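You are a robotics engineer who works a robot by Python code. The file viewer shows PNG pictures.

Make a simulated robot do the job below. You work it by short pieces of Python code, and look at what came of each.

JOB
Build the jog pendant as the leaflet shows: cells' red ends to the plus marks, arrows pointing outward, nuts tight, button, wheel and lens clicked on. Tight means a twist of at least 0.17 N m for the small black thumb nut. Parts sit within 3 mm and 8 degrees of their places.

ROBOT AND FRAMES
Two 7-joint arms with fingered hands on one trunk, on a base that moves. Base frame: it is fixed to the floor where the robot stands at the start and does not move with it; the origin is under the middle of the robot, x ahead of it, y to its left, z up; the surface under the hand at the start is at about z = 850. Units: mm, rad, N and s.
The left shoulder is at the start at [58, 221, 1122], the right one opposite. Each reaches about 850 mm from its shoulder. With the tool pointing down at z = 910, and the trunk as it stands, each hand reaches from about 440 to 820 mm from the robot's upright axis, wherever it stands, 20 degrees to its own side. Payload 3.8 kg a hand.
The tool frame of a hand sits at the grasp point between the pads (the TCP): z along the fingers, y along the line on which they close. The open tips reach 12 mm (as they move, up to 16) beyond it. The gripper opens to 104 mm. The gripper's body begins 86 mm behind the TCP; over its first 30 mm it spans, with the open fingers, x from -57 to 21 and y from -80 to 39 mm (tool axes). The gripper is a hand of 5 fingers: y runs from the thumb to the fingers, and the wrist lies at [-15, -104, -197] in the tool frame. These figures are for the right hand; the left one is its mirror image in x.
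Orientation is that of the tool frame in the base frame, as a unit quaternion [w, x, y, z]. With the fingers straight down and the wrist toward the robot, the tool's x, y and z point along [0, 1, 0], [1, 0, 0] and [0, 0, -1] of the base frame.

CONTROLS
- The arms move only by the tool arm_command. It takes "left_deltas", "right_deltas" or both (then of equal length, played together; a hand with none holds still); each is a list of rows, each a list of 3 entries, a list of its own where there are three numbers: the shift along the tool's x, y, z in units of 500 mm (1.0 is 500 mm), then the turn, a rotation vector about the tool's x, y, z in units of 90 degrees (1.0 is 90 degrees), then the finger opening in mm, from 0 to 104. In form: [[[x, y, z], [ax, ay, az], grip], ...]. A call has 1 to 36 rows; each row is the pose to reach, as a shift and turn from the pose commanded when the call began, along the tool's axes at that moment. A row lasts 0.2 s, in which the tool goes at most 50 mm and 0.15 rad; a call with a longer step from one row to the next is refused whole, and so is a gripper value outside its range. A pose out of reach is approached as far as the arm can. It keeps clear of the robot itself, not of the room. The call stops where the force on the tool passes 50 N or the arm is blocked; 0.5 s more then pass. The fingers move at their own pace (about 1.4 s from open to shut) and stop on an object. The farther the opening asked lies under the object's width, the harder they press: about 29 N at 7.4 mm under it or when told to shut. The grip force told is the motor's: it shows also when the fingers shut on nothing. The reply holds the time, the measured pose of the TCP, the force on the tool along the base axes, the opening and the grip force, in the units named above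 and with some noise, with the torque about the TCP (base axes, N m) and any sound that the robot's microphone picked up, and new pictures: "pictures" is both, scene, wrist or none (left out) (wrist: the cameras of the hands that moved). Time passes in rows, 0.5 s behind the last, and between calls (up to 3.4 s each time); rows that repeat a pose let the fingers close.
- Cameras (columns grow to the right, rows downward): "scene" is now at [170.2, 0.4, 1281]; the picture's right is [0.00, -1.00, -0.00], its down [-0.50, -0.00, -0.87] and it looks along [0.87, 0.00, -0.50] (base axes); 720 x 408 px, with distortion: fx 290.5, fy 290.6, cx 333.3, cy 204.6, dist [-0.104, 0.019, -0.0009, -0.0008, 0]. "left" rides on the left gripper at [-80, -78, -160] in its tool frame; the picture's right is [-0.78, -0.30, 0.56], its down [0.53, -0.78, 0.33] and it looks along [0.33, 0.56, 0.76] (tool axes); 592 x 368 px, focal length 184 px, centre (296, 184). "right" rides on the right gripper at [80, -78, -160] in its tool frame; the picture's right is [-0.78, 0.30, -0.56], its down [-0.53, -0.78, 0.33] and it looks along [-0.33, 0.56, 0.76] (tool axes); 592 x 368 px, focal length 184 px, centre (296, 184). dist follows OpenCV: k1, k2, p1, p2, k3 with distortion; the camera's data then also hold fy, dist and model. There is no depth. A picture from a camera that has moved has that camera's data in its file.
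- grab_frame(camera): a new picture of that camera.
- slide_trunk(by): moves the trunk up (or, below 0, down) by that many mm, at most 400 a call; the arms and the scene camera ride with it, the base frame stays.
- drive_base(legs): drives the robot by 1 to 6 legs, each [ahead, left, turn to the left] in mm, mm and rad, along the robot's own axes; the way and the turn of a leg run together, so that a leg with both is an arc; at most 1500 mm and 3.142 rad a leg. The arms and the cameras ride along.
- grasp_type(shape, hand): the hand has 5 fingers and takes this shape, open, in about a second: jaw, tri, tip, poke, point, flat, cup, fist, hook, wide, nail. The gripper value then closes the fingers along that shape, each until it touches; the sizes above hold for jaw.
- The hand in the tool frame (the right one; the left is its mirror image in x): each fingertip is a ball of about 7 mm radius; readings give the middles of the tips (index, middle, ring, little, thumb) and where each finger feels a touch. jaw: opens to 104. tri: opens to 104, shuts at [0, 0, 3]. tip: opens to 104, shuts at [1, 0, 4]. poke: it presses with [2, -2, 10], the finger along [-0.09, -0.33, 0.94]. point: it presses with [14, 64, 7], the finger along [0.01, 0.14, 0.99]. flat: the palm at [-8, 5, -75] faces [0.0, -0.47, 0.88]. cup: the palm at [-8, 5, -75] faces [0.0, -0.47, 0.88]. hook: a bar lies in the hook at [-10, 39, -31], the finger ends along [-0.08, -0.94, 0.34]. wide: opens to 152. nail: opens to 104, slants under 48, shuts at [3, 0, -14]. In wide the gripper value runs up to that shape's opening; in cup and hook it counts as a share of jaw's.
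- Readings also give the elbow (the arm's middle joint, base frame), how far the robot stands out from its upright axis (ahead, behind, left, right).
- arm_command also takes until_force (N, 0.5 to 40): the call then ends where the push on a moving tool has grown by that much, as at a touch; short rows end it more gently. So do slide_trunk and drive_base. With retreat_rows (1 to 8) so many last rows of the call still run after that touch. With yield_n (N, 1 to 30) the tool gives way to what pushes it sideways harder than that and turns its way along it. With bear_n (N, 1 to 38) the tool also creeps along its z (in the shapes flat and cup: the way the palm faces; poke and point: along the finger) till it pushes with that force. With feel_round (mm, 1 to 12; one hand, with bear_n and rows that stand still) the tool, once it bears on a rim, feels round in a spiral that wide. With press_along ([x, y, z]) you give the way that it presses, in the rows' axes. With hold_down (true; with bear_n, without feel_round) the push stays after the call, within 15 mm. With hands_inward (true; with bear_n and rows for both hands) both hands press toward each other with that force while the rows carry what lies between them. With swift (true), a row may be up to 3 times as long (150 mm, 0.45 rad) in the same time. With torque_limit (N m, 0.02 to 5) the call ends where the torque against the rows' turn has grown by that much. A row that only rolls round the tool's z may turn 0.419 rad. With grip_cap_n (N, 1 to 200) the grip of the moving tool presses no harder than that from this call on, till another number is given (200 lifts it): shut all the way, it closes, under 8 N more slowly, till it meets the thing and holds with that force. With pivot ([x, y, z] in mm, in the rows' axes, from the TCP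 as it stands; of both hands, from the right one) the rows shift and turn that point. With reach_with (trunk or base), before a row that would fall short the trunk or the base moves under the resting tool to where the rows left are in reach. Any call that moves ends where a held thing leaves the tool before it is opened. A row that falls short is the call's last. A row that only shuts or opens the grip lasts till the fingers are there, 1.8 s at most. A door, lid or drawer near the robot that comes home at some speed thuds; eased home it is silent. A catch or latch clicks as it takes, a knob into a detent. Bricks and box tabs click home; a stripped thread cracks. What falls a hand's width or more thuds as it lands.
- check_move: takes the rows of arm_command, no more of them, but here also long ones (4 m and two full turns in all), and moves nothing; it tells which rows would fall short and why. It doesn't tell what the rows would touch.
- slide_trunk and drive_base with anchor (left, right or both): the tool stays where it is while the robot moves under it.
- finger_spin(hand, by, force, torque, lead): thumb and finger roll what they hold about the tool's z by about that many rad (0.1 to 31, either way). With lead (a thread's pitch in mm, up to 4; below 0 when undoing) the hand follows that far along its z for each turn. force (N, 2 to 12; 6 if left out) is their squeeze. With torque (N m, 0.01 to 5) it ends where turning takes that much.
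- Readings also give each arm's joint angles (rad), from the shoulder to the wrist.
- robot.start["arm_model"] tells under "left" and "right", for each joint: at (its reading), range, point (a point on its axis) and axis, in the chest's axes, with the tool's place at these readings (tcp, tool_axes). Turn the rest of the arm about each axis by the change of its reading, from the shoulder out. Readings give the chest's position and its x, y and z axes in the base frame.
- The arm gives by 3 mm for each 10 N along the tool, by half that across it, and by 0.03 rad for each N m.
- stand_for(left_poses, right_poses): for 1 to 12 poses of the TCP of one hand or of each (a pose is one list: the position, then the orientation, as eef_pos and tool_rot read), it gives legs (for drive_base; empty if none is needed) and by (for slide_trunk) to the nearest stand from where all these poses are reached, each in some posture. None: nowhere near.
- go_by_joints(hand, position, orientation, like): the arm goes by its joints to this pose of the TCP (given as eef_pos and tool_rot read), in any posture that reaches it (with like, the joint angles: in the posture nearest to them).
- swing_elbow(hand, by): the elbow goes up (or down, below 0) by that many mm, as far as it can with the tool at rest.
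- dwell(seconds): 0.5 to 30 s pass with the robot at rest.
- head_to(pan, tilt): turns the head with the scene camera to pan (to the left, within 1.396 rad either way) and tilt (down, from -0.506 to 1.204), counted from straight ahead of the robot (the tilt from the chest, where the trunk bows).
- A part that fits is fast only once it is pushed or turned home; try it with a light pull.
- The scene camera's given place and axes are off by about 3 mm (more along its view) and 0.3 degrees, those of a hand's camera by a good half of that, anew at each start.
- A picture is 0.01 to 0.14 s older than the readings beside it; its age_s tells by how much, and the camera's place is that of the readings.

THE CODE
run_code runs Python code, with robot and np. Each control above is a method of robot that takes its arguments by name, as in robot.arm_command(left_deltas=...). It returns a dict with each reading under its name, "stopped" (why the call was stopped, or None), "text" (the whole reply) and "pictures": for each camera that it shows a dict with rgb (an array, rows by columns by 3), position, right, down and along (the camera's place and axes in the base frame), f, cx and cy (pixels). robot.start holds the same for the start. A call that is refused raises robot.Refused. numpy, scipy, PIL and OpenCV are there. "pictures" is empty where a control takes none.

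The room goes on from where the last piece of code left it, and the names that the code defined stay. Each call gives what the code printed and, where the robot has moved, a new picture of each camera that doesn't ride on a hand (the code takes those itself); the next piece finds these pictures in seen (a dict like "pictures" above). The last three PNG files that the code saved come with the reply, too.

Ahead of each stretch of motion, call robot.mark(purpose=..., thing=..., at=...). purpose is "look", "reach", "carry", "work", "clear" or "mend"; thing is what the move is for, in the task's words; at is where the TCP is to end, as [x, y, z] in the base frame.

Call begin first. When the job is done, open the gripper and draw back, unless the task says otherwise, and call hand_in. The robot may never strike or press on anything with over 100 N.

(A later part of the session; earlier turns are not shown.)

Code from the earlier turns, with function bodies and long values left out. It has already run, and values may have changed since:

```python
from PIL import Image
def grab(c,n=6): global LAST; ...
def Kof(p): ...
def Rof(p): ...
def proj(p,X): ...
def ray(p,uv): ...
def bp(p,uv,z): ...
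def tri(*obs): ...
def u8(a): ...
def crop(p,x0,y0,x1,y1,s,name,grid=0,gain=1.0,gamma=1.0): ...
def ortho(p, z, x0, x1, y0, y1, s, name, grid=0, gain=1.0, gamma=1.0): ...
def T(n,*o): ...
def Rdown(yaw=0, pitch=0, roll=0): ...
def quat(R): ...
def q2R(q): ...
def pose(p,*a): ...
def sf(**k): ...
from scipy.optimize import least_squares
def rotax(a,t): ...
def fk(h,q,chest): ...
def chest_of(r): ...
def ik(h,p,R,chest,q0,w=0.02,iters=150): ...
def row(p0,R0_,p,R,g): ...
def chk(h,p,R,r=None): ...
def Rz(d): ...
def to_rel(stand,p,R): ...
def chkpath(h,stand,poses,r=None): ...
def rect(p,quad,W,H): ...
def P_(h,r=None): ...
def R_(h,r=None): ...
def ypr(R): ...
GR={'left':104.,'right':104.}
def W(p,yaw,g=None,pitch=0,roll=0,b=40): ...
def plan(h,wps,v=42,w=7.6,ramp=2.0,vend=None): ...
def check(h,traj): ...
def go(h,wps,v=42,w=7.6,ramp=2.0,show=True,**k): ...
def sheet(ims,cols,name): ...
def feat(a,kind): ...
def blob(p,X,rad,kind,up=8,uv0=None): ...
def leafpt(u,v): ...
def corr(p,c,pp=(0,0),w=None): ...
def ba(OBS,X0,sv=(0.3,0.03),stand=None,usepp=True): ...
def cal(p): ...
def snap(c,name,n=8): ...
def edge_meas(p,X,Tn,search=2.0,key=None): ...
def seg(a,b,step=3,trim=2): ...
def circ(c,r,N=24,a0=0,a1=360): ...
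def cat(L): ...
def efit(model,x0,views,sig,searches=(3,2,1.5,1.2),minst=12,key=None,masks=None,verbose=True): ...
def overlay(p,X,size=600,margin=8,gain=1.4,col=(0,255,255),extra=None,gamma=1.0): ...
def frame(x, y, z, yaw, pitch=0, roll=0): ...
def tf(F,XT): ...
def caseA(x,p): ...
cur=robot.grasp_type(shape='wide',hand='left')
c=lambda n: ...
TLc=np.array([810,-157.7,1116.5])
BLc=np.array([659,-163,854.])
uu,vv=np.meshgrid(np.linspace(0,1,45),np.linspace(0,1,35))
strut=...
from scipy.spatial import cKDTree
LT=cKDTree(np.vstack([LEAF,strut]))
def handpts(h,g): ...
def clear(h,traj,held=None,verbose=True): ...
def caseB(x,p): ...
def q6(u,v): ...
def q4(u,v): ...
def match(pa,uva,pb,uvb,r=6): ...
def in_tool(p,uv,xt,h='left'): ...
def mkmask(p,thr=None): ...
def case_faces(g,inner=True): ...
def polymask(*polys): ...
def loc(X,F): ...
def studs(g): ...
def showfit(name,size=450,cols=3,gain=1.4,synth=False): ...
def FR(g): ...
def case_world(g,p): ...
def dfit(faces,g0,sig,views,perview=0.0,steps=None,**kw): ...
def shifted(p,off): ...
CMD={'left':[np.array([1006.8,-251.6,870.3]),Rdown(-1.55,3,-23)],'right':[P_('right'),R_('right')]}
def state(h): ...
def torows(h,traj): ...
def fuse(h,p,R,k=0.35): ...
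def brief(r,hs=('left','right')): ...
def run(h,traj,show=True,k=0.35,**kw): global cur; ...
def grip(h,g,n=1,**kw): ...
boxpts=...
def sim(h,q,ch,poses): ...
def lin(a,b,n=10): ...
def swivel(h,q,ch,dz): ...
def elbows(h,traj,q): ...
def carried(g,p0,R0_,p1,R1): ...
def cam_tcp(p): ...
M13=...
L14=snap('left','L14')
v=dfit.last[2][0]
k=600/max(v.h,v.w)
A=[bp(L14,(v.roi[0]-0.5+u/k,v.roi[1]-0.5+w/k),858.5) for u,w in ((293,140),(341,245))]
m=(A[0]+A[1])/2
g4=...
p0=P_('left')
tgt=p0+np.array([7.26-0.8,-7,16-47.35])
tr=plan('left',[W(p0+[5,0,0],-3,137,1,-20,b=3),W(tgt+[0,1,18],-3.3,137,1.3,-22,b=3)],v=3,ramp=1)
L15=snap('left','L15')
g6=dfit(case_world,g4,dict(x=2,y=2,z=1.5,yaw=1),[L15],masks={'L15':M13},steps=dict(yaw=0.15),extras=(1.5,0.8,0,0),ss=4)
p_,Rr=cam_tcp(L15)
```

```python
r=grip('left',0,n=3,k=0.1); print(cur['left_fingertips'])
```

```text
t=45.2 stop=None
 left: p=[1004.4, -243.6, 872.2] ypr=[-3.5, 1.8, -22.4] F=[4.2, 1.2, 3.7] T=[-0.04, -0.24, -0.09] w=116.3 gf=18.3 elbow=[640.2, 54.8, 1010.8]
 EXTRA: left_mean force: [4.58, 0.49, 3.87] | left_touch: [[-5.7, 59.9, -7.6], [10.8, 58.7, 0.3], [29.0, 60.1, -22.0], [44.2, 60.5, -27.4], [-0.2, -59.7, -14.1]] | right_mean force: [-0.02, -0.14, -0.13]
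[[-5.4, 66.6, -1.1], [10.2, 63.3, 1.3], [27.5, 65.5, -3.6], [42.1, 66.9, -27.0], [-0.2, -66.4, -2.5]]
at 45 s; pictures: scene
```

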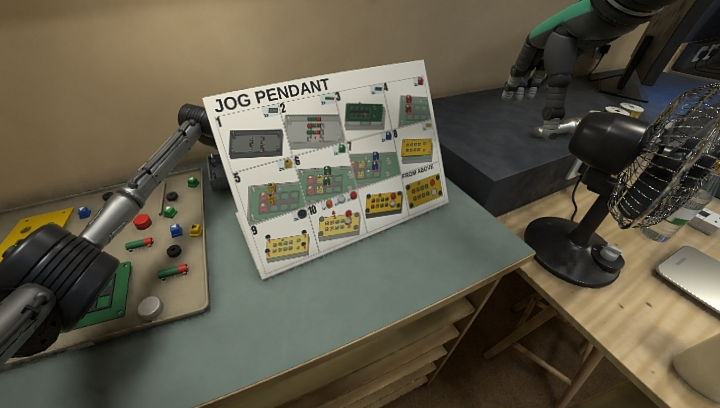

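```python
cur=robot.dwell(seconds=1.5); brief(cur,('left',)); print(cur['left_fingertips'])
```

```text
t=46.7 stop=None
 left: p=[1004.2, -243.4, 872.8] ypr=[-3.6, 2.0, -22.1] F=[4.1, 1.8, 4.4] T=[-0.01, -0.22, -0.22] w=114.6 gf=28.6 elbow=[640.2, 54.8, 1010.8]
 EXTRA: left_mean force: [4.27, 1.59, 4.15] | left_touch: [[-5.8, 59.9, -7.2], [11.2, 58.7, 0.8], [28.9, 60.5, -20.2], [44.4, 59.4, -27.0], [-0.7, -60.3, -13.3]] | right_mean force: [-0.24, -0.09, -0.2]
[[-5.4, 66.6, -1.1], [10.5, 64.5, 1.9], [26.9, 65.0, -2.8], [42.9, 66.0, -25.9], [-1.0, -65.3, -2.8]]
at 47 s; pictures: scene
```

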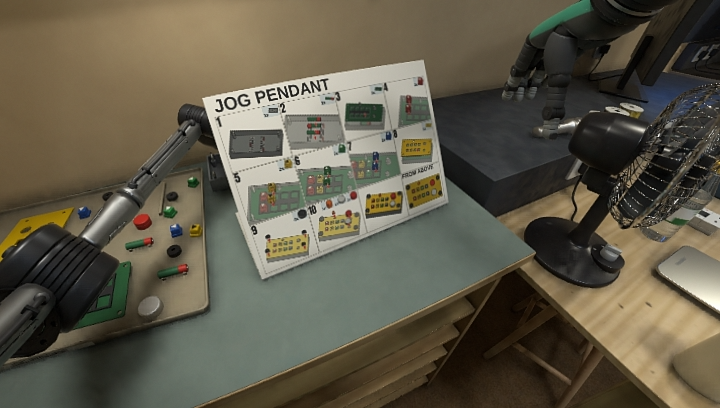

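```python
robot.mark(purpose='carry',thing='case',at=[574,-340,873])
s=state('left'); print(s)
tr=plan('left',[W(s[:3]+[0,3,22],s[3],None,s[4],s[5])],v=4.5)
r=run('left',tr,k=0.0); print(cur['left_fingertips'])
L16=snap('left','L16')
p_,Rr=cam_tcp(L16); g7=dict(g6); g7.update(x=p_[0]-0.5,y=p_[1]+8,z=p_[2]-18)
g7=dfit(case_world,g7,dict(x=4,y=4,z=4,yaw=3,pit=4,rol=3),[L16],masks={'L16':M13},steps=dict(yaw=0.15,pit=.15,rol=.2),extras=(3,2,1.5,0.8,0,0),ss=4); print(p_,p_-FR(g7)[0])
showfit('a.png',700,1,1.6)
```

```text
[1002.89 -242.82  870.93   -3.38    1.39  -22.1     0.  ]
t=48.6 stop=None
 left: p=[1002.6, -241.2, 890.3] ypr=[-3.3, 1.2, -22.2] F=[0.4, -0.9, -9.6] T=[-0.02, 0.0, 0.01] w=112.3 gf=29.1 elbow=[641.6, 52.8, 1020.6]
 EXTRA: left_touch: [[-4.3, 60.6, 1.5], [12.6, 59.8, 1.3], [27.8, 59.9, -9.7], [43.7, 60.8, -20.2], [-1.4, -59.1, -10.9]]
[[-5.0, 64.4, -0.2], [12.3, 63.4, 1.5], [28.3, 65.0, -1.4], [43.0, 63.5, -22.8], [-0.8, -64.8, -1.2]]
{'x': 1002.47, 'y': -232.4, 'z': 870.33, 'yaw': -2.18, 'pit': 1.82, 'rol': -3.36} [] res [13.2] 13s
[1004.53 -238.94  891.57] [ 2.06 -6.53 21.25]
at 49 s; pictures: scene, a.png
```

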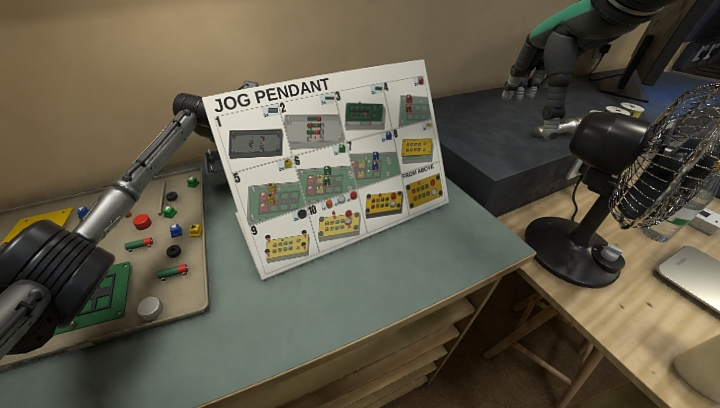

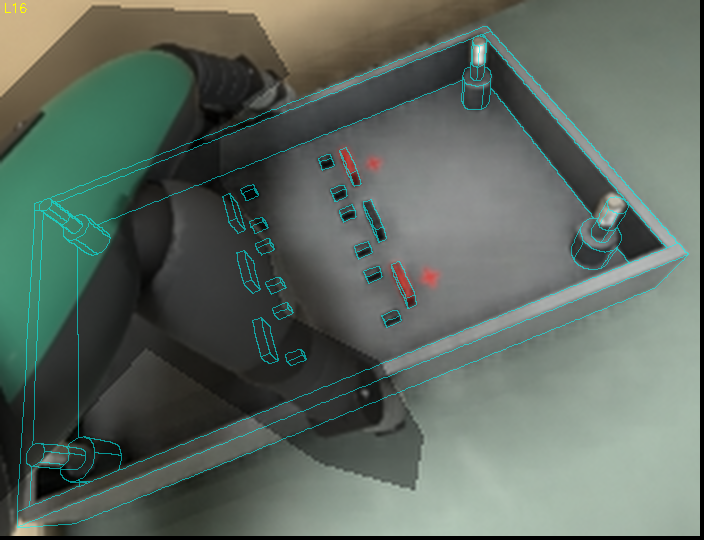

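```python
ch=chest_of(cur)
for dz in (0,50,70):
    q0=swivel('left',cur['left_joint angles'],ch,dz); pts=fk('left',q0,ch)[2]; s_=np.linspace(0,1,30)[:,None]
    print(dz,LT.query(pts[5]+s_*(pts[3]-pts[5]))[0].min().round(0))
cur=robot.swing_elbow(hand='left',by=65); brief(cur,('left',)); print(cur['left_fingertips'],cur['left_joint angles'])
L17=snap('left','L17')
p2,Rr2=cam_tcp(L17); g8=carried(g7,p_,Rr,p2,Rr2)
g8=dfit(case_world,g8,dict(x=4,y=4,z=4,yaw=3,pit=4,rol=3),[L17],masks={'L17':M13},steps=dict(yaw=0.15,pit=.15,rol=.2),extras=(2,1.5,0.8,0,0),ss=4); print(p2,p2-FR(g8)[0])
Image.fromarray(np.hstack([crop(L16,230,110,520,300,2.4,None,gain=1.5),crop(L17,230,110,520,300,2.4,None,gain=1.5)])).save('a.png')
```

```text
0 83.0
50 84.0
70 83.0
t=50.1 stop=None
 left: p=[1002.5, -239.5, 895.4] ypr=[-3.6, 1.5, -22.0] F=[0.3, -0.7, 0.0] T=[-0.02, 0.03, -0.03] w=52.9 gf=0.1 elbow=[658.7, 79.6, 1085.0]
[[-4.7, 28.7, 5.5], [10.0, 43.4, 4.3], [27.2, 55.4, -0.5], [43.4, 58.4, -20.7], [-0.2, -23.7, 3.4]] [1.564, 0.628, -1.407, 0.942, 1.11, -0.827, 1.033]
{'x': 1001.9, 'y': -232.66, 'z': 873.83, 'yaw': -2.84, 'pit': 1.4, 'rol': -3.03} [] res [13.8] 12s
[1003.32 -239.65  892.86] [ 1.42 -7.   19.03]
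at 52 s; pictures: scene, a.png
```

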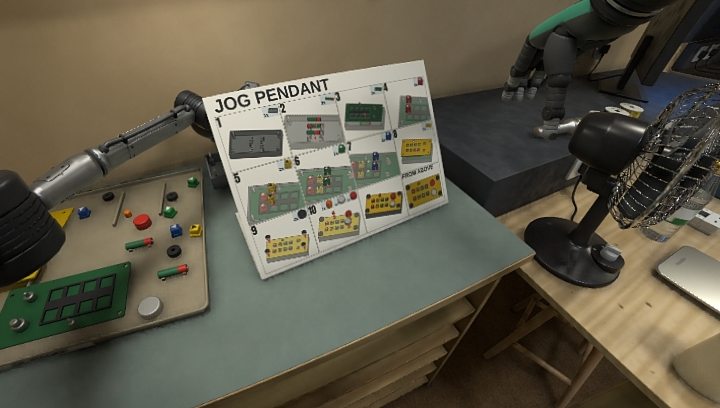

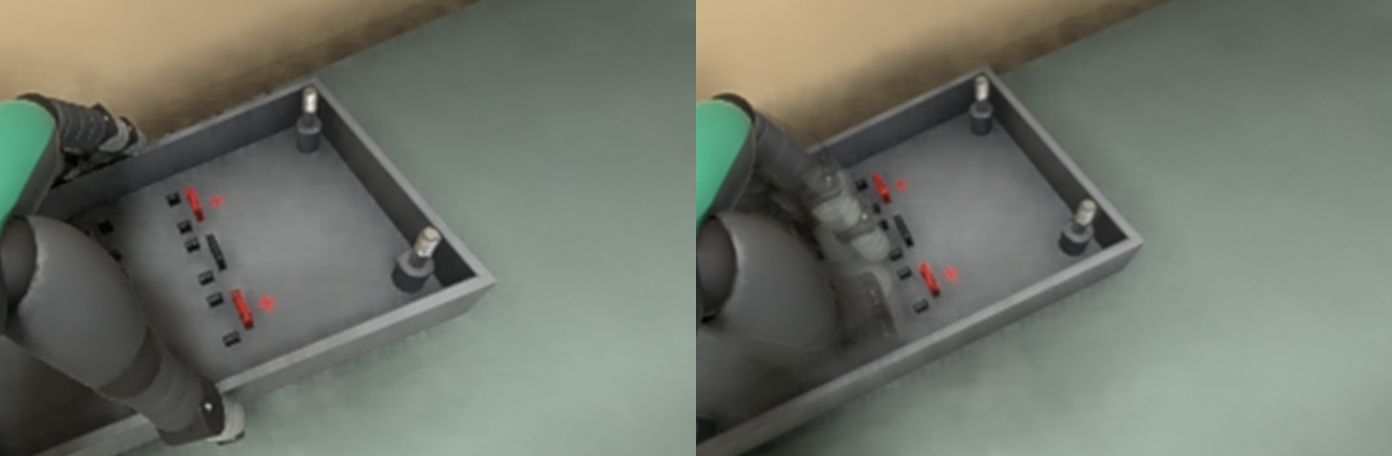

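```python
L17=snap('left','L17')
crop(L17,200,90,500,320,4,'a.png',gain=1.6,grid=20)
S6=snap('scene','S6')
crop(S6,150,130,290,260,6,'b.png',gain=1.6)
```

```text
at 52 s; pictures: a.png, b.png
```

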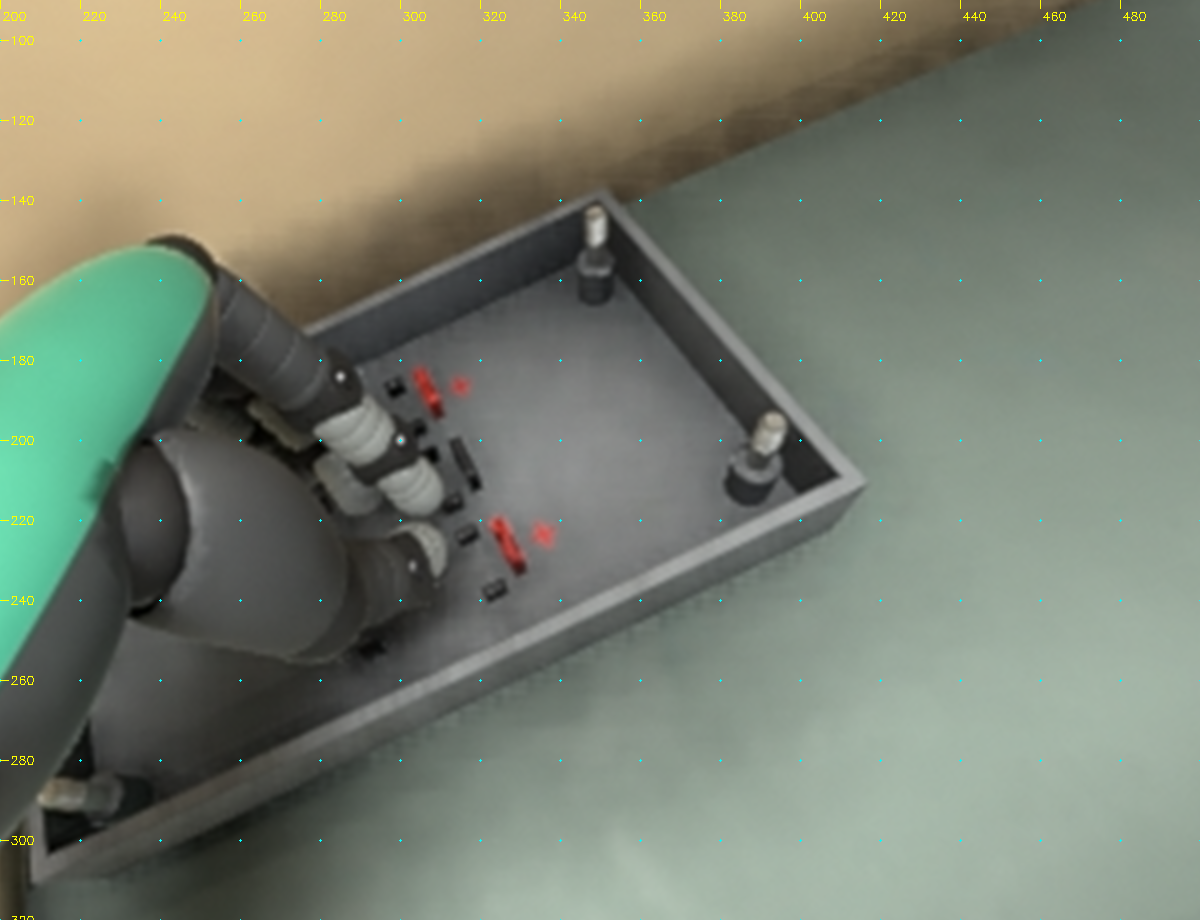

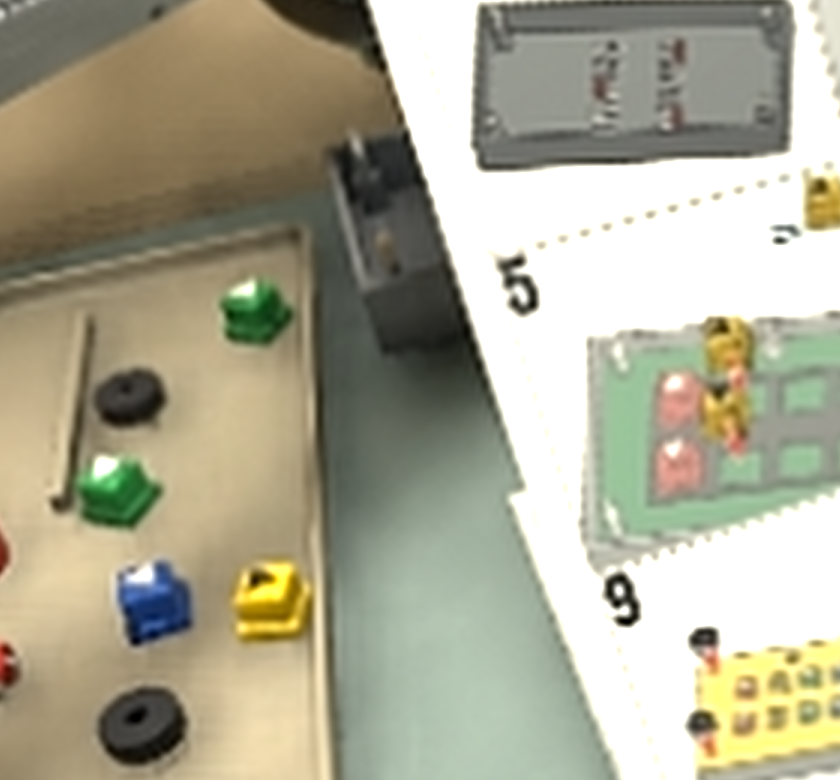

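```python
MCL=polymask([(150,200),(215,145),(250,147),(290,178),(313,210),(314,240),(285,260),(235,248),(200,290),(150,350)])
def case_from_plus(p,uvF,uvN,g):
    A=[bp(p,u,858.5) for u in (uvF,uvN)]; m=(A[0]+A[1])/2; yw=np.degrees(np.arctan2(A[0][1]-A[1][1],A[0][0]-A[1][0])); o=m-Rz(yw)@np.array([0,-39.2,0])
    g=dict(g); g.update(x=o[0],y=o[1],z=854.5,yaw=yw,pit=0,rol=0); return g
g4=case_from_plus(L17,(315,186.3),(335.8,223.8),g4)
g4=dfit(case_world,g4,dict(x=4,y=4,z=1.5,yaw=3),[L17],masks={'L17':MCL},steps=dict(yaw=0.15),extras=(1.5,0.8,0,0,0),ss=4); p_,Rr=cam_tcp(L17); print(p_,ypr(Rr),'rel',p_-FR(g4)[0], CMD['left'][0])
robot.mark(purpose='mend',thing='grip on the case',at=[1010,-230,910])
CMD['left']=[(p_+P_('left'))/2,R_('left')]
r=go('left',[W([g4['x']-3,g4['y']+4,910],g4['yaw'],70,0,-22)],v=8)
cur=robot.grasp_type(shape='tip',hand='left'); GR['left']=104.; brief(cur,('left',)); print(cur['left_fingertips'])
L18=snap('left','L18'); crop(L18,180,90,500,340,3.5,'a.png',gain=1.6,grid=20)
```

```text
{'x': 1018.9, 'y': -234.93, 'z': 855.72, 'yaw': 0.62} [] res [10.0] 8s
[1003.17 -239.45  892.98] [ -3.49   1.37 -21.74] rel [-15.73  -4.53  37.26] [1002.89 -239.82  892.93]
t=53.6 stop=None
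 left: p=[1015.1, -231.3, 908.6] ypr=[0.7, 0.0, -22.0] F=[0.6, -0.5, -0.2] T=[0.01, -0.02, 0.01] w=53.0 gf=0.1 elbow=[660.2, 72.1, 1090.7]
t=54.6 stop=None
 left: p=[1015.0, -231.4, 908.6] ypr=[0.8, 0.1, -21.9] F=[-0.2, 0.0, 0.4] T=[-0.05, -0.04, -0.01] w=95.4 gf=0.0 elbow=[660.2, 72.1, 1090.7]
[[0.4, 55.7, 3.1], [9.3, -4.3, -44.0], [25.3, -7.1, -50.9], [37.2, -9.1, -56.0], [-0.4, -58.6, 2.5]]
at 57 s; pictures: scene, a.png
```

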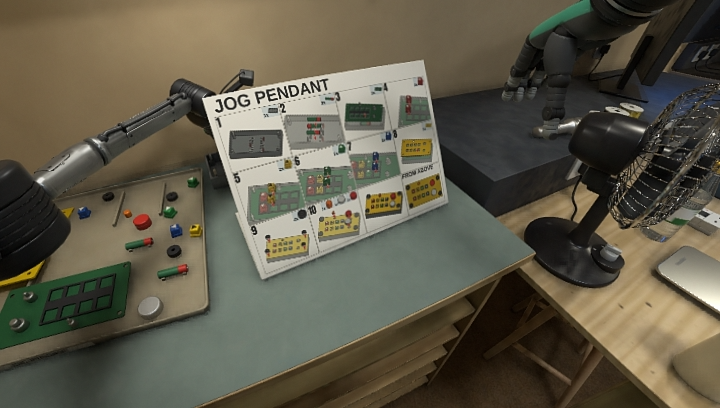

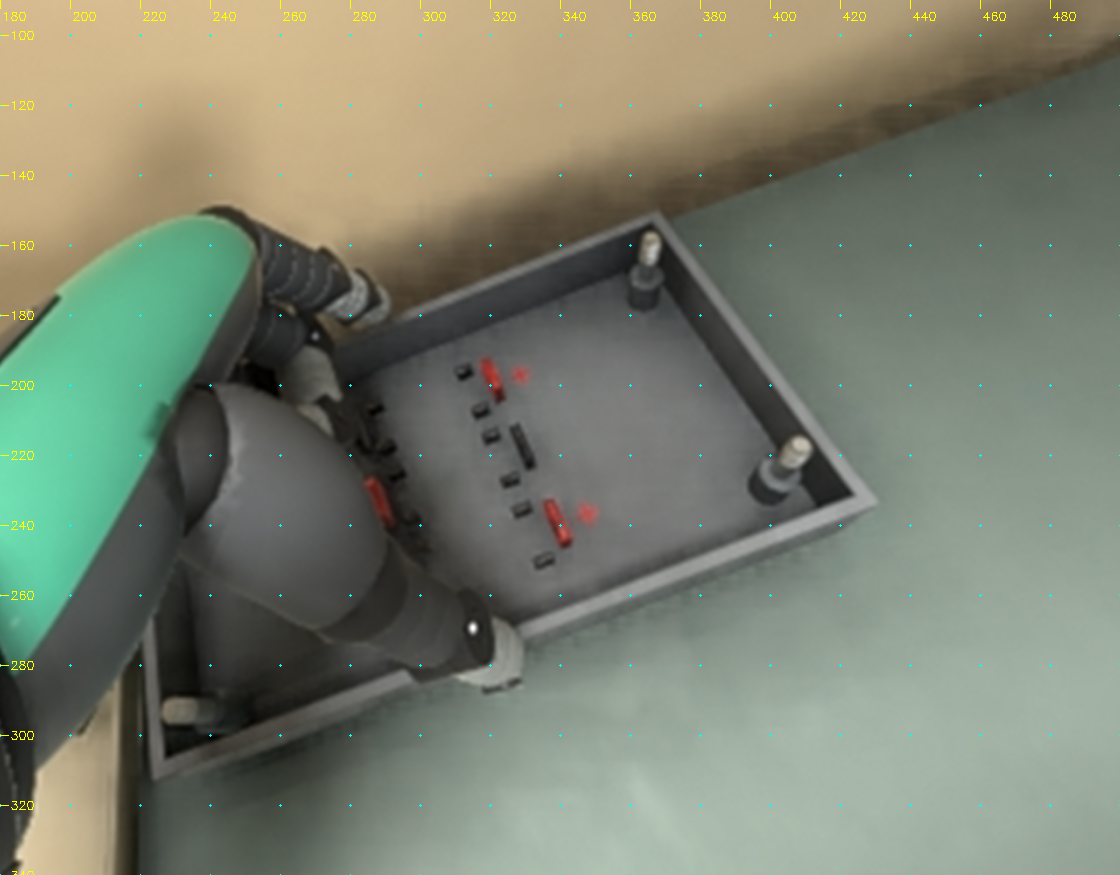

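```python
MT=polymask([(150,200),(215,145),(250,147),(292,170),(292,184),(276,186),(284,215),(292,245),(322,262),(332,275),(330,292),(295,288),(235,248),(200,290),(150,350)])
L18=snap('left','L18')
g4=dfit(case_world,g4,dict(x=2,y=2,z=1.5,yaw=1),[L18],masks={'L18':MT},steps=dict(yaw=0.15),extras=(1.5,0.8,0,0),ss=4); p_,Rr=cam_tcp(L18); rel=p_-FR(g4)[0]; print(p_,ypr(Rr),'rel',rel, CMD['left'][0])
s=state('left'); tgt=s[:3]+np.array([0,1.3,20.7])-rel
robot.mark(purpose='reach',thing='case, from inside its walls',at=[float(v) for v in tgt.round(0)])
mid=tgt+[0,2,24]
tr=np.array([np.r_[s[:3]+(mid-s[:3])*k,g4['yaw'],0,-22,70] for k in (0.25,0.55,0.85,1.0)]+[np.r_[mid+(tgt-mid)*k,g4['yaw'],0,-22,70] for k in (0.15,0.4,0.65,0.87,1.0)])
r=run('left',tr,k=0.2); print(cur['left_fingertips'])
L19=snap('left','L19')
g9=dfit(case_world,g4,dict(x=2,y=2,z=1.5,yaw=1),[L19],masks={'L19':MT},steps=dict(yaw=0.15),extras=(1.5,0.8,0,0),ss=4); p_,Rr=cam_tcp(L19); rel=p_-FR(g9)[0]; print(p_,ypr(Rr),'rel',rel, CMD['left'][0])
showfit('a.png',700,1,1.6)
```

```text
{'x': 1018.76, 'y': -235.82, 'z': 854.99, 'yaw': 0.56} [] res [9.7] 6s
[1016.06 -231.51  908.32] [  0.64  -0.02 -21.84] rel [-2.7   4.3  53.34] [1015.62 -231.06  909.51]
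t=63.7 stop=None
 left: p=[1017.6, -234.2, 875.9] ypr=[0.7, 0.0, -21.8] F=[-0.8, -0.5, -0.6] T=[-0.01, 0.02, -0.01] w=70.0 gf=0.0 elbow=[657.7, 61.2, 1078.7]
[[0.7, 42.3, 4.3], [9.0, -3.5, -46.8], [25.1, -6.8, -55.5], [37.2, -8.0, -61.0], [0.6, -42.1, 2.6]]
{'x': 1018.56, 'y': -235.3, 'z': 854.41, 'yaw': 0.54} [] res [11.3] 8s
[1018.7  -233.37  874.58] [  0.64  -0.07 -21.73] rel [ 0.14  1.93 20.17] [1018.18 -234.09  876.68]
at 64 s; pictures: scene, a.png
```

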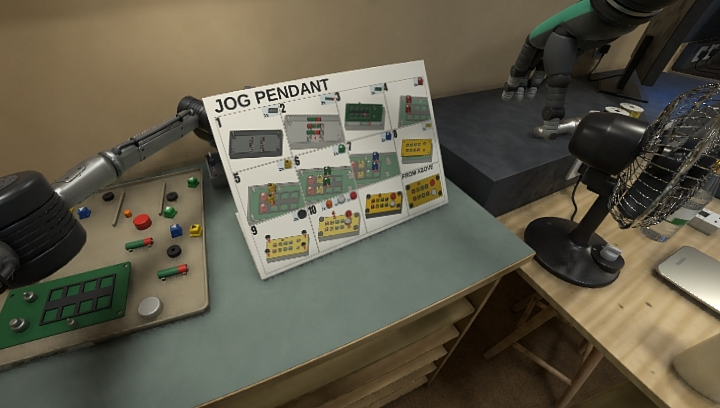

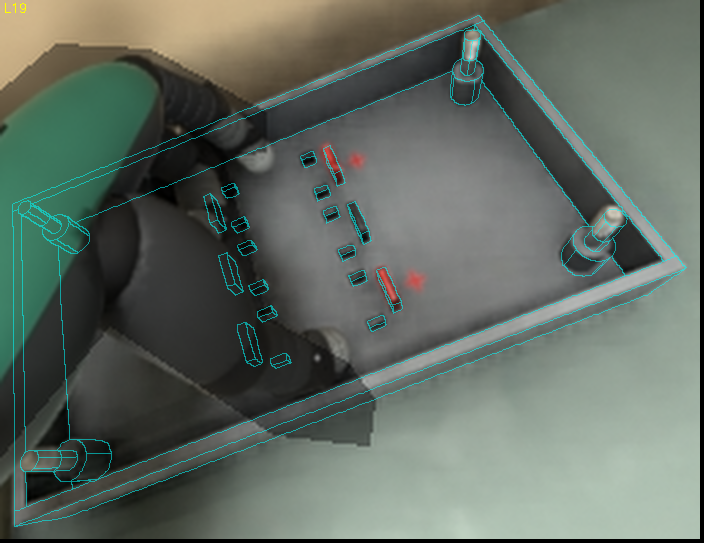

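```python
r=grip('left',104,n=4,k=0.1); print(cur['left_fingertips'])
```

```text
t=69.5 stop=None
 left: p=[1018.9, -233.1, 874.8] ypr=[0.6, -0.0, -21.9] F=[1.0, 1.9, -1.5] T=[-0.04, -0.03, -0.12] w=93.1 gf=0.0 elbow=[655.2, 61.2, 1080.7]
 EXTRA: left_mean force: [1.61, 1.22, -1.0] | left_touch: [[-4.5, 55.6, 3.1], -, -, -, [-4.6, -55.9, 2.5]] | right_mean force: [0.02, -0.01, -0.05]
[[-0.9, 48.6, 5.1], [9.0, -3.5, -46.8], [25.1, -6.8, -55.5], [37.2, -8.0, -61.0], [-1.0, -47.4, 5.3]]
at 70 s; pictures: scene
```

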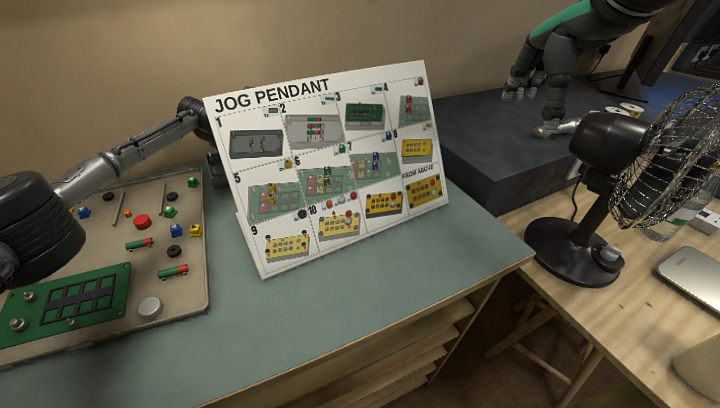

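```python
robot.mark(purpose='carry',thing='case',at=[574,-340,875])
s=state('left')
tr=plan('left',[W(s[:3]+[-3,2,18],s[3],None,s[4],s[5])],v=4.5)
r=run('left',tr,k=0.0); print(cur['left_fingertips'])
L20=snap('left','L20')
Image.fromarray(np.hstack([crop(L19,190,110,520,340,2.1,None,gain=1.5),crop(L20,190,110,520,340,2.1,None,gain=1.5)])).save('a.png')
```

```text
t=71.9 stop=None
 left: p=[1016.8, -232.9, 890.8] ypr=[0.5, -0.3, -21.9] F=[0.3, -0.4, -9.8] T=[0.04, -0.01, -0.01] w=93.2 gf=0.1 elbow=[658.2, 65.9, 1087.5]
 EXTRA: left_touch: [[-3.8, 56.2, 3.0], -, -, -, [-6.4, -56.7, 2.4]]
[[-0.9, 48.6, 5.1], [9.0, -3.5, -46.8], [25.1, -6.8, -55.5], [37.2, -8.0, -61.0], [-2.2, -47.6, 5.7]]
at 75 s; pictures: scene, a.png
```

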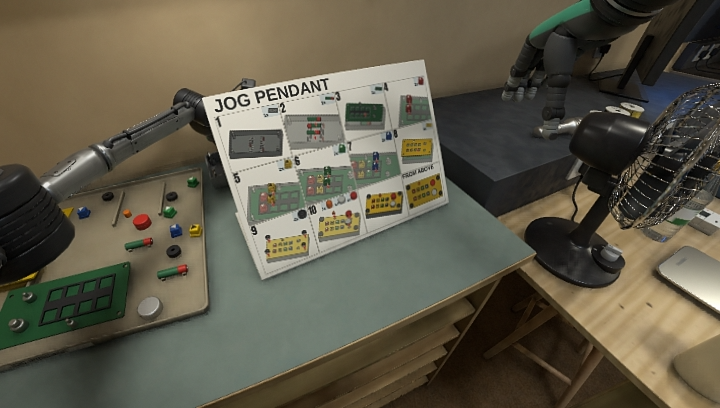

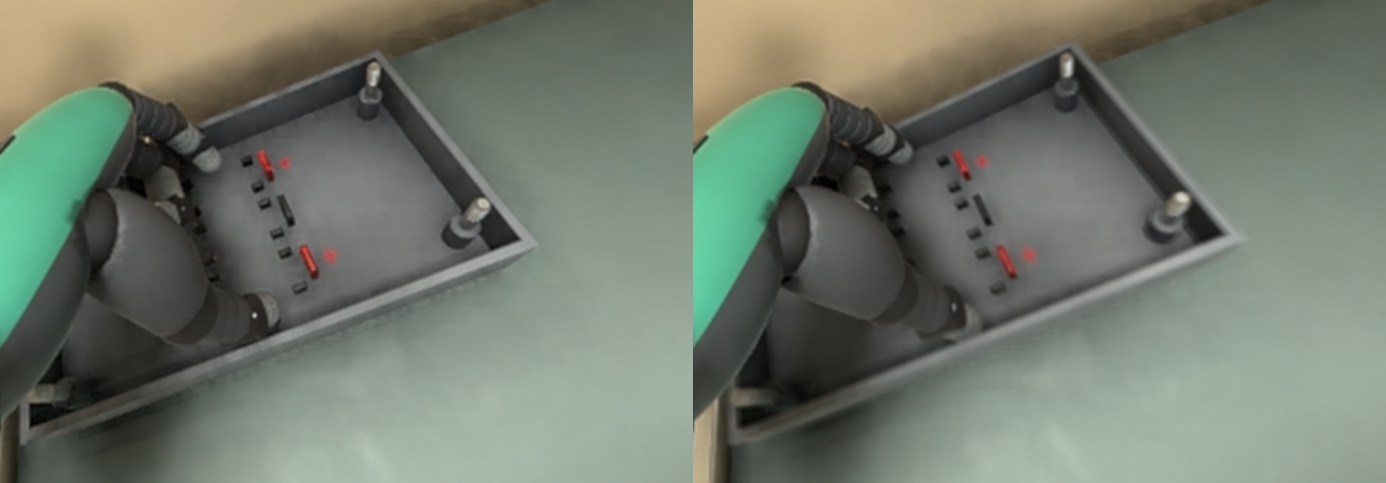

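```python
L21=snap('left','L21',2)
p_,Rr=cam_tcp(L21); g10=dict(g9); g10.update(x=p_[0],y=p_[1]-2,z=p_[2]-21,pit=-3)
g10=dfit(case_world,g10,dict(x=4,y=4,z=4,yaw=3,pit=5,rol=3),[L21],masks={'L21':MT},steps=dict(yaw=0.15,pit=.15,rol=.2),extras=(3,2,1.5,0.8,0,0),ss=4); print(p_,p_-FR(g10)[0],loc(p_,FR(g10)))
showfit('a.png',700,1,1.6)
F2=FR(g10); print((F2[0]+np.array([[-110,-60,0],[-110,60,0],[110,-60,0],[110,60,0]])@F2[1].T))
```

```text
{'x': 1018.63, 'y': -236.49, 'z': 870.22, 'yaw': 1.46, 'pit': -0.99, 'rol': 0.75} [] res [15.1] 15s
[1017.49 -232.81  890.53] [-1.13  3.68 20.31] [-3.36 -0.77 20.39]
[[ 955.85 -128.09  867.53]
 [1075.8  -125.    869.11]
 [ 961.46 -347.98  871.33]
 [1081.41 -344.9   872.9 ]]
at 77 s; pictures: a.png
```

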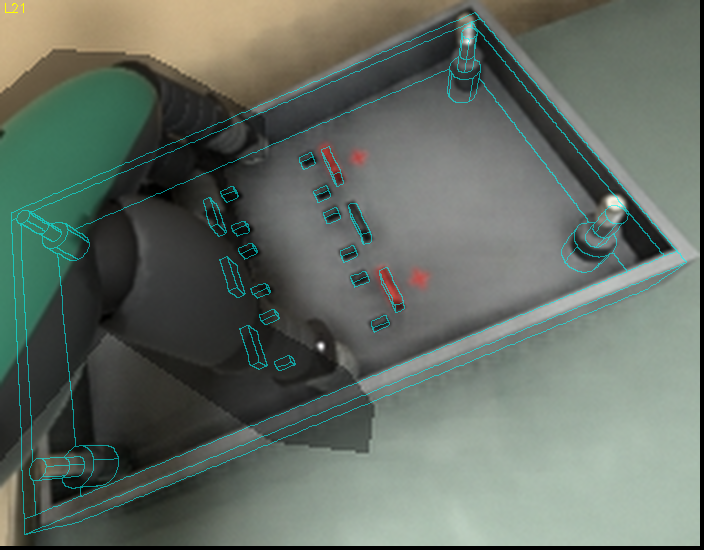

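```python
g10.update(x=1018,y=-236,z=870,yaw=0.6,pit=-6,rol=0)
g10=dfit(case_world,g10,dict(x=4,y=4,z=4,yaw=3,pit=5,rol=3),[L21],masks={'L21':MT},steps=dict(yaw=0.15,pit=.15,rol=.2),extras=(2,1.5,0.8,0,0,0),ss=4); print(p_,p_-FR(g10)[0],loc(p_,FR(g10)))
showfit('a.png',600,1,1.6)
F2=FR(g10); print((F2[0]+np.array([[-110,-60,0],[-110,60,0],[110,-60,0],[110,60,0]])@F2[1].T))
for t in ([-4.5,55.6,3.1],[-5.5,-56,2.5]): print(loc(p_+Rr@np.array(t),F2))
```

```text
{'x': 1018.02, 'y': -238.12, 'z': 869.95, 'yaw': 0.7, 'pit': -7.55, 'rol': -0.33} [] res [10.4] 12s
[1017.49 -232.81  890.53] [-0.53  5.31 20.57] [-2.57 -0.59 21.09]
[[ 956.7  -129.77  855.83]
 [1076.69 -128.4   855.15]
 [ 959.35 -347.84  884.76]
 [1079.34 -346.47  884.08]]
[ 2.74 55.   19.15]
[  3.21 -56.61  20.11]
at 77 s; pictures: a.png
```

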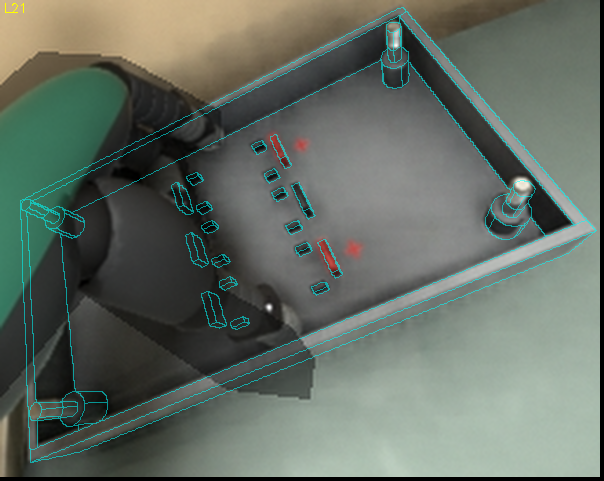

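```python
Rt=R_('left'); H_=[]
for pit in (-7,-22):
    Rc=frame(0,0,0,0.7,pit,0)[1]; piv=Rt@np.array([-5,0,3.])
    H_.append((piv+(boxpts-np.array([3,0,19.5]))@Rc.T)@Rt)
held=np.vstack(H_)
WV=np.array([17,-420,0.]); LEAF=BLc+uu.reshape(-1,1)*WV+vv.reshape(-1,1)*(TLc-BLc); LT=cKDTree(np.vstack([LEAF,strut]))
ro_=-22
wB=[W([1008,-232,952],0,None,0,ro_,b=25),W([985,-110,966],-6,None,0,ro_,b=60),W([880,0,968],-58,None,0,ro_,b=70),W([690,-20,966],-88,None,0,ro_,b=60),W([545,-125,962],-84,None,0,ro_,b=70),W([530,-300,952],-58,None,0,ro_,b=60),W([548,-337,940],-10,None,0,ro_,b=25),W([574,-338,918],-1.5,None,0,ro_)]
tr=plan('left',wB,v=36); o=clear('left',tr,held); E=elbows('left',tr,cur['left_joint angles']); print(np.c_[tr[:,:4],o[:,[0,1,6,7,8]],E[:,:3],E[:,6]*10].round(0)); print(check('left',tr))
```

```text
min clear: leaf-hand, leaf-arm, backwall, leftwall, table, [ikerr max], held: leaf, wall, table [ 43.  35.   8.  96.  27.   0.  12.  19. -16.] ikmax 0.1 argmin [18  1  0 18  0  6 20  0  0] n 35 elbow end [ 650.   27. 1057.]
[[1015. -233.  900.    0.   58.   42.  112.   19.  -16.  661.   68. 1091.    9.]
 [1012. -232.  927.    0.   47.   35.  114.   23.   11.  662.   75. 1101.    9.]
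 [1005. -214.  954.   -1.   47.   45.  110.   32.   38.  662.  101. 1111.   10.]
 [ 998. -179.  958.   -3.   63.   72.  101.   40.   42.  658.  137. 1110.   11.]
 [ 990. -144.  962.   -5.   71.   98.   90.   45.   46.  649.  170. 1110.   12.]
 [ 978. -111.  965.  -10.   74.  131.   74.   49.   49.  637.  202. 1110.   13.]
 [ 962.  -86.  966.  -17.   89.  162.   76.   54.   51.  625.  224. 1110.   13.]
 [ 947.  -70.  967.  -25.  107.  185.   88.   59.   51.  618.  237. 1110.   14.]
 [ 931.  -54.  967.  -33.  129.  207.   83.   65.   51.  611.  247. 1109.   14.]
 [ 916.  -38.  967.  -40.  153.  227.   91.   74.   51.  606.  254. 1109.   13.]
 [ 900.  -23.  968.  -48.  176.  244.   92.   85.   52.  601.  260. 1110.   13.]
 [ 877.  -11.  968.  -55.  168.  252.   77.  106.   52.  595.  268. 1111.   13.]
 [ 845.   -6.  968.  -63.  144.  251.   58.  137.   52.  585.  280. 1113.   14.]
 [ 809.   -7.  967.  -69.  115.  242.   56.  173.   51.  574.  292. 1116.   15.]
 [ 773.  -11.  967.  -75.   89.  230.   69.  211.   51.  562.  302. 1120.   17.]
 [ 737.  -15.  966.  -80.   72.  219.   80.  250.   51.  552.  311. 1123.   18.]
 [ 703.  -24.  966.  -84.   66.  208.   78.  287.   50.  543.  317. 1127.   19.]
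 [ 670.  -38.  965.  -87.   53.  196.   66.  322.   50.  537.  322. 1129.   20.]
 [ 639.  -57.  965.  -87.   43.  187.   48.  351.   49.  534.  324. 1130.   21.]
 [ 610.  -78.  964.  -86.   50.  182.   30.  379.   48.  535.  323. 1130.   22.]
 [ 582. -100.  963.  -85.   68.  180.   12.  406.   47.  541.  319. 1128.   23.]
 [ 560. -128.  962.  -82.   85.  178.   24.  425.   46.  557.  307. 1121.   24.]
 [ 545. -161.  960.  -78.   94.  176.   34.  436.   44.  579.  286. 1111.   24.]
 [ 539. -196.  958.  -73.   94.  174.   37.  439.   42.  604.  256. 1101.   24.]
 [ 536. -232.  956.  -68.   96.  175.   37.  440.   40.  626.  221. 1092.   24.]
 [ 533. -268.  954.  -62.   95.  178.   38.  441.   38.  643.  182. 1085.   24.]
 [ 533. -295.  951.  -54.   92.  179.   37.  442.   35.  652.  148. 1080.   23.]
 [ 534. -308.  949.  -47.   88.  181.   36.  443.   33.  656.  127. 1077.   23.]
 [ 537. -314.  947.  -39.   85.  180.   35.  446.   32.  658.  111. 1075.   23.]
 [ 540. -320.  945.  -32.   82.  179.   37.  450.   30.  659.   92. 1073.   23.]
 [ 543. -326.  944.  -24.   80.  173.   39.  457.   28.  658.   71. 1071.   23.]
 [ 546. -332.  942.  -17.   79.  166.   43.  465.   26.  656.   49. 1069.   23.]
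 [ 553. -337.  936.   -9.   71.  156.   41.  470.   20.  653.   31. 1065.   22.]
 [ 568. -338.  923.   -3.   53.  150.   28.  464.    7.  651.   28. 1059.   22.]
 [ 574. -338.  918.   -2.   46.  148.   24.  461.    2.  650.   27. 1057.   22.]]
every row is in reach
at 79 s; pictures: scene
```

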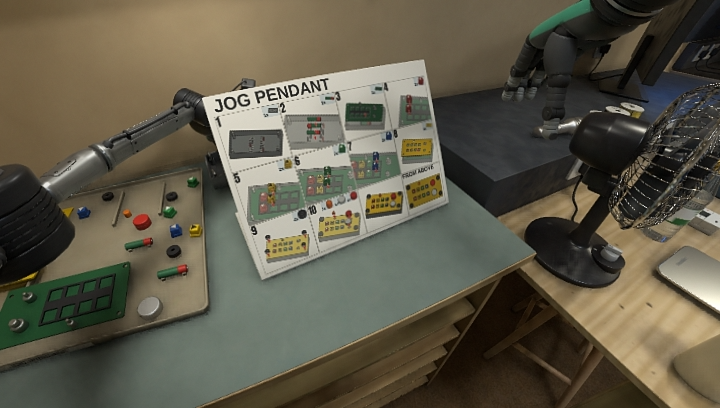

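```python
r=go('left',[W([1010,-232,935],0,None,0,ro_)],v=10,k=0.0); print(cur['left_fingertips'])
L22=snap('left','L22',1)
crop(L22,150,60,560,368,2.2,'a.png',gain=1.5,grid=40)
```

```text
t=83.1 stop=None
 left: p=[1008.9, -232.8, 933.7] ypr=[-0.0, -0.1, -22.1] F=[0.0, 0.7, -9.3] T=[0.06, 0.03, -0.02] w=93.1 gf=0.0 elbow=[661.0, 75.7, 1100.5]
 EXTRA: left_touch: [[-4.5, 56.9, 2.4], -, -, -, [-3.6, -54.9, 3.5]]
[[0.3, 50.3, 4.8], [9.0, -3.5, -46.8], [25.1, -6.8, -55.5], [37.2, -8.0, -61.0], [1.1, -47.3, 5.6]]
at 84 s; pictures: scene, a.png
```

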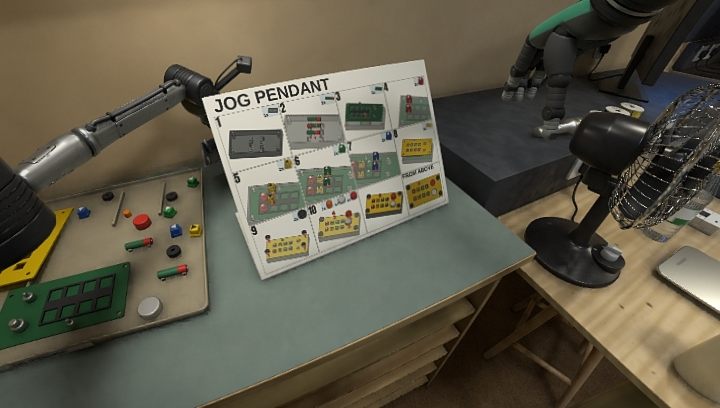

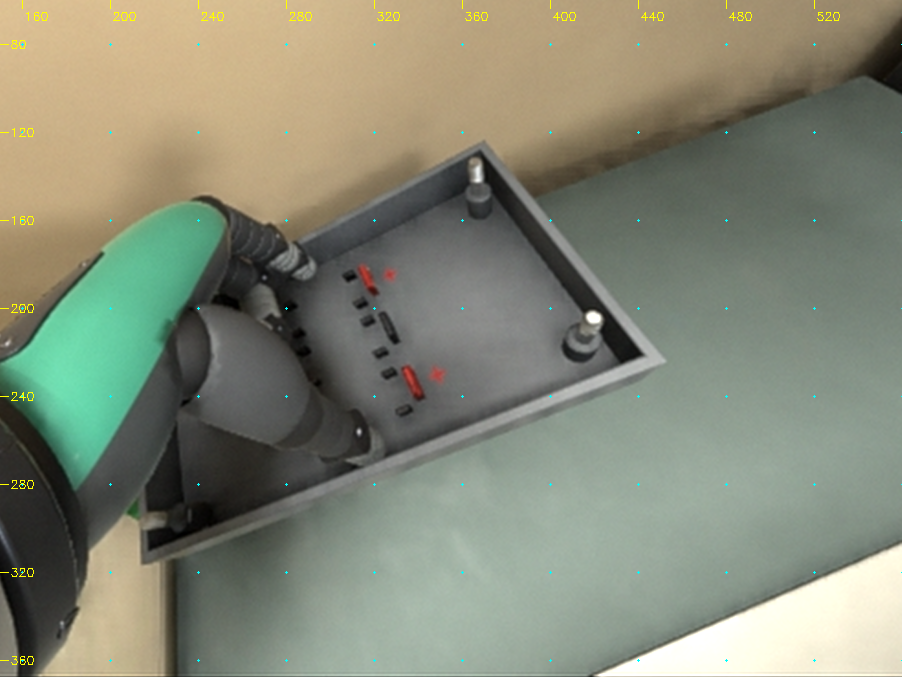

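```python
def pnp(g,obs,keys=('x','y','z','yaw','pit','rol')):
    def G(x): q=dict(g); q.update(zip(keys,map(float,x))); return q
    def res(x):
        o,R=FR(G(x)); return np.concatenate([proj(p,o+R@np.array(X,float))-uv for p,X,uv in obs])
    s=least_squares(res,[g.get(k,0) for k in keys]); print('pnp',dict(zip(keys,s.x.round(1).tolist())),np.abs(s.fun).max().round(2)); return G(s.x)
g11=pnp(g10,[(L22,[110,-60,30],(452.3,224.5)),(L22,[110,60,30],(370,124)),(L22,[-110,-60,30],(215,316.4)),(L22,[39.2,29,4],(327,184.5)),(L22,[39.2,-29,4],(348.6,230.3))])
p_,Rr=cam_tcp(L22)
for t in ([-4.5,56.9,2.4],[-3.6,-54.9,3.5]): print(loc(p_+Rr@np.array(t),FR(g11)))
```

```text
pnp {'x': 1009.6, 'y': -236.4, 'z': 912.7, 'yaw': -1.1, 'pit': -10.5, 'rol': 1.4} 0.58
[ 2.53 56.8  20.11]
[  3.97 -55.    21.01]
at 84 s; pictures: none, as the robot has not moved
```

```python
wB=[W([1000,-205,962],-1,None,0,ro_,b=25),W([985,-110,968],-6,None,0,ro_,b=60),W([880,0,970],-58,None,0,ro_,b=70),W([690,-20,968],-88,None,0,ro_,b=60),W([535,-112,962],-84,None,0,ro_,b=70),W([532,-300,948],-58,None,0,ro_,b=60),W([552,-337,932],-10,None,0,ro_,b=25),W([574,-338,912],-1.5,None,0,ro_)]
tr=plan('left',wB,v=36); o=clear('left',tr,held); print(check('left',tr))
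assert o[:,6].min()>15 and len(tr)<=36
r=run('left',tr,k=0.3); print(cur['left_fingertips'],cur['left_joint angles'])
L23=snap('left','L23',1)
crop(L23,100,40,592,368,2.2,'a.png',gain=1.3,grid=40)
```

```text
min clear: leaf-hand, leaf-arm, backwall, leftwall, table, [ikerr max], held: leaf, wall, table [43. 36. 16. 92. 40.  0. 23. 28. -4.] ikmax 0.1 argmin [33  0  0 18 33 33 19  0 33] n 34 elbow end [ 648.   28. 1046.]
every row is in reach
t=93.1 stop=None
 left: p=[572.3, -340.4, 910.9] ypr=[-1.3, -0.1, -22.0] F=[0.3, 0.0, -10.0] T=[0.03, -0.02, 0.03] w=93.3 gf=0.0 elbow=[645.8, 26.8, 1050.6]
 EXTRA: left_touch: [[-2.9, 56.2, 2.9], -, -, -, [-4.2, -55.0, 4.5]]
[[-0.4, 50.1, 5.0], [9.0, -3.5, -46.8], [25.1, -6.8, -55.5], [37.2, -8.0, -61.0], [-0.8, -48.1, 5.1]] [1.459, 0.431, -1.457, 2.155, 0.609, -1.791, 2.204]
at 94 s; pictures: scene, a.png
```

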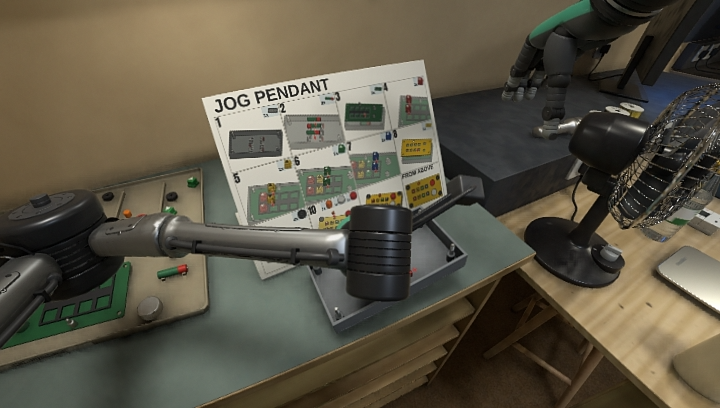

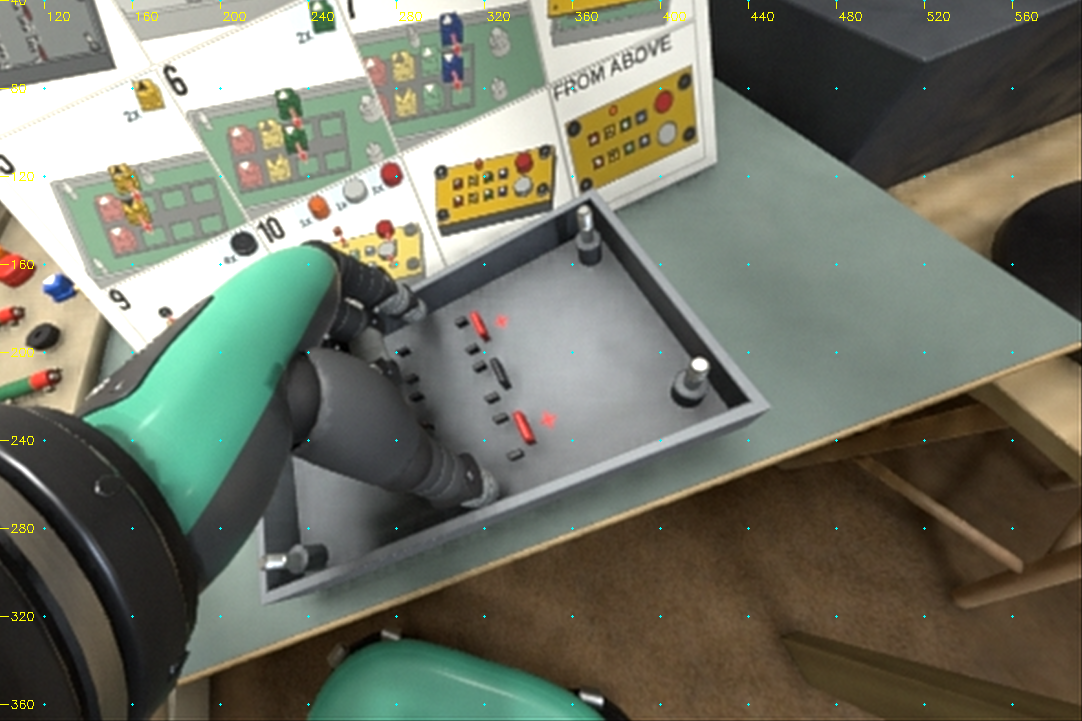

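```python
r=go('left',[W([575,-338,874],-1.5,None,0,ro_)],v=5,until_force=9)
print(cur['left_fingertips'])
L24=snap('left','L24',2)
p_,Rr=cam_tcp(L24); g12=dict(g11); g12.update(x=p_[0],y=p_[1]-3,z=854.5,yaw=-2,pit=0,rol=0)
g12=dfit(case_world,g12,dict(x=4,y=4,z=2,yaw=3,pit=2,rol=1),[L24],masks={'L24':MT},steps=dict(yaw=0.15,pit=.15,rol=.2),extras=(3,2,1.5,0.8,0,0),ss=4); print(p_)
showfit('a.png',700,1,1.3)
```

```text
t=98.4 stop=None
 left: p=[574.5, -337.8, 881.2] ypr=[-1.3, 0.3, -22.4] F=[0.8, 0.3, 5.1] T=[-0.04, 0.13, -0.06] w=93.3 gf=0.1 elbow=[645.5, 34.5, 1034.4]
 EXTRA: left_touch: [[-3.1, 55.6, 2.5], -, -, -, [-5.2, -56.0, 3.3]]
[[-1.0, 48.9, 4.7], [9.0, -3.5, -46.8], [25.1, -6.8, -55.5], [37.2, -8.0, -61.0], [-1.4, -47.5, 5.6]]
{'x': 574.76, 'y': -337.44, 'z': 854.97, 'yaw': -2.92, 'pit': -0.1, 'rol': -0.05} [] res [13.5] 14s
[ 575.57 -336.26  881.01]
at 99 s; pictures: scene, a.png
```

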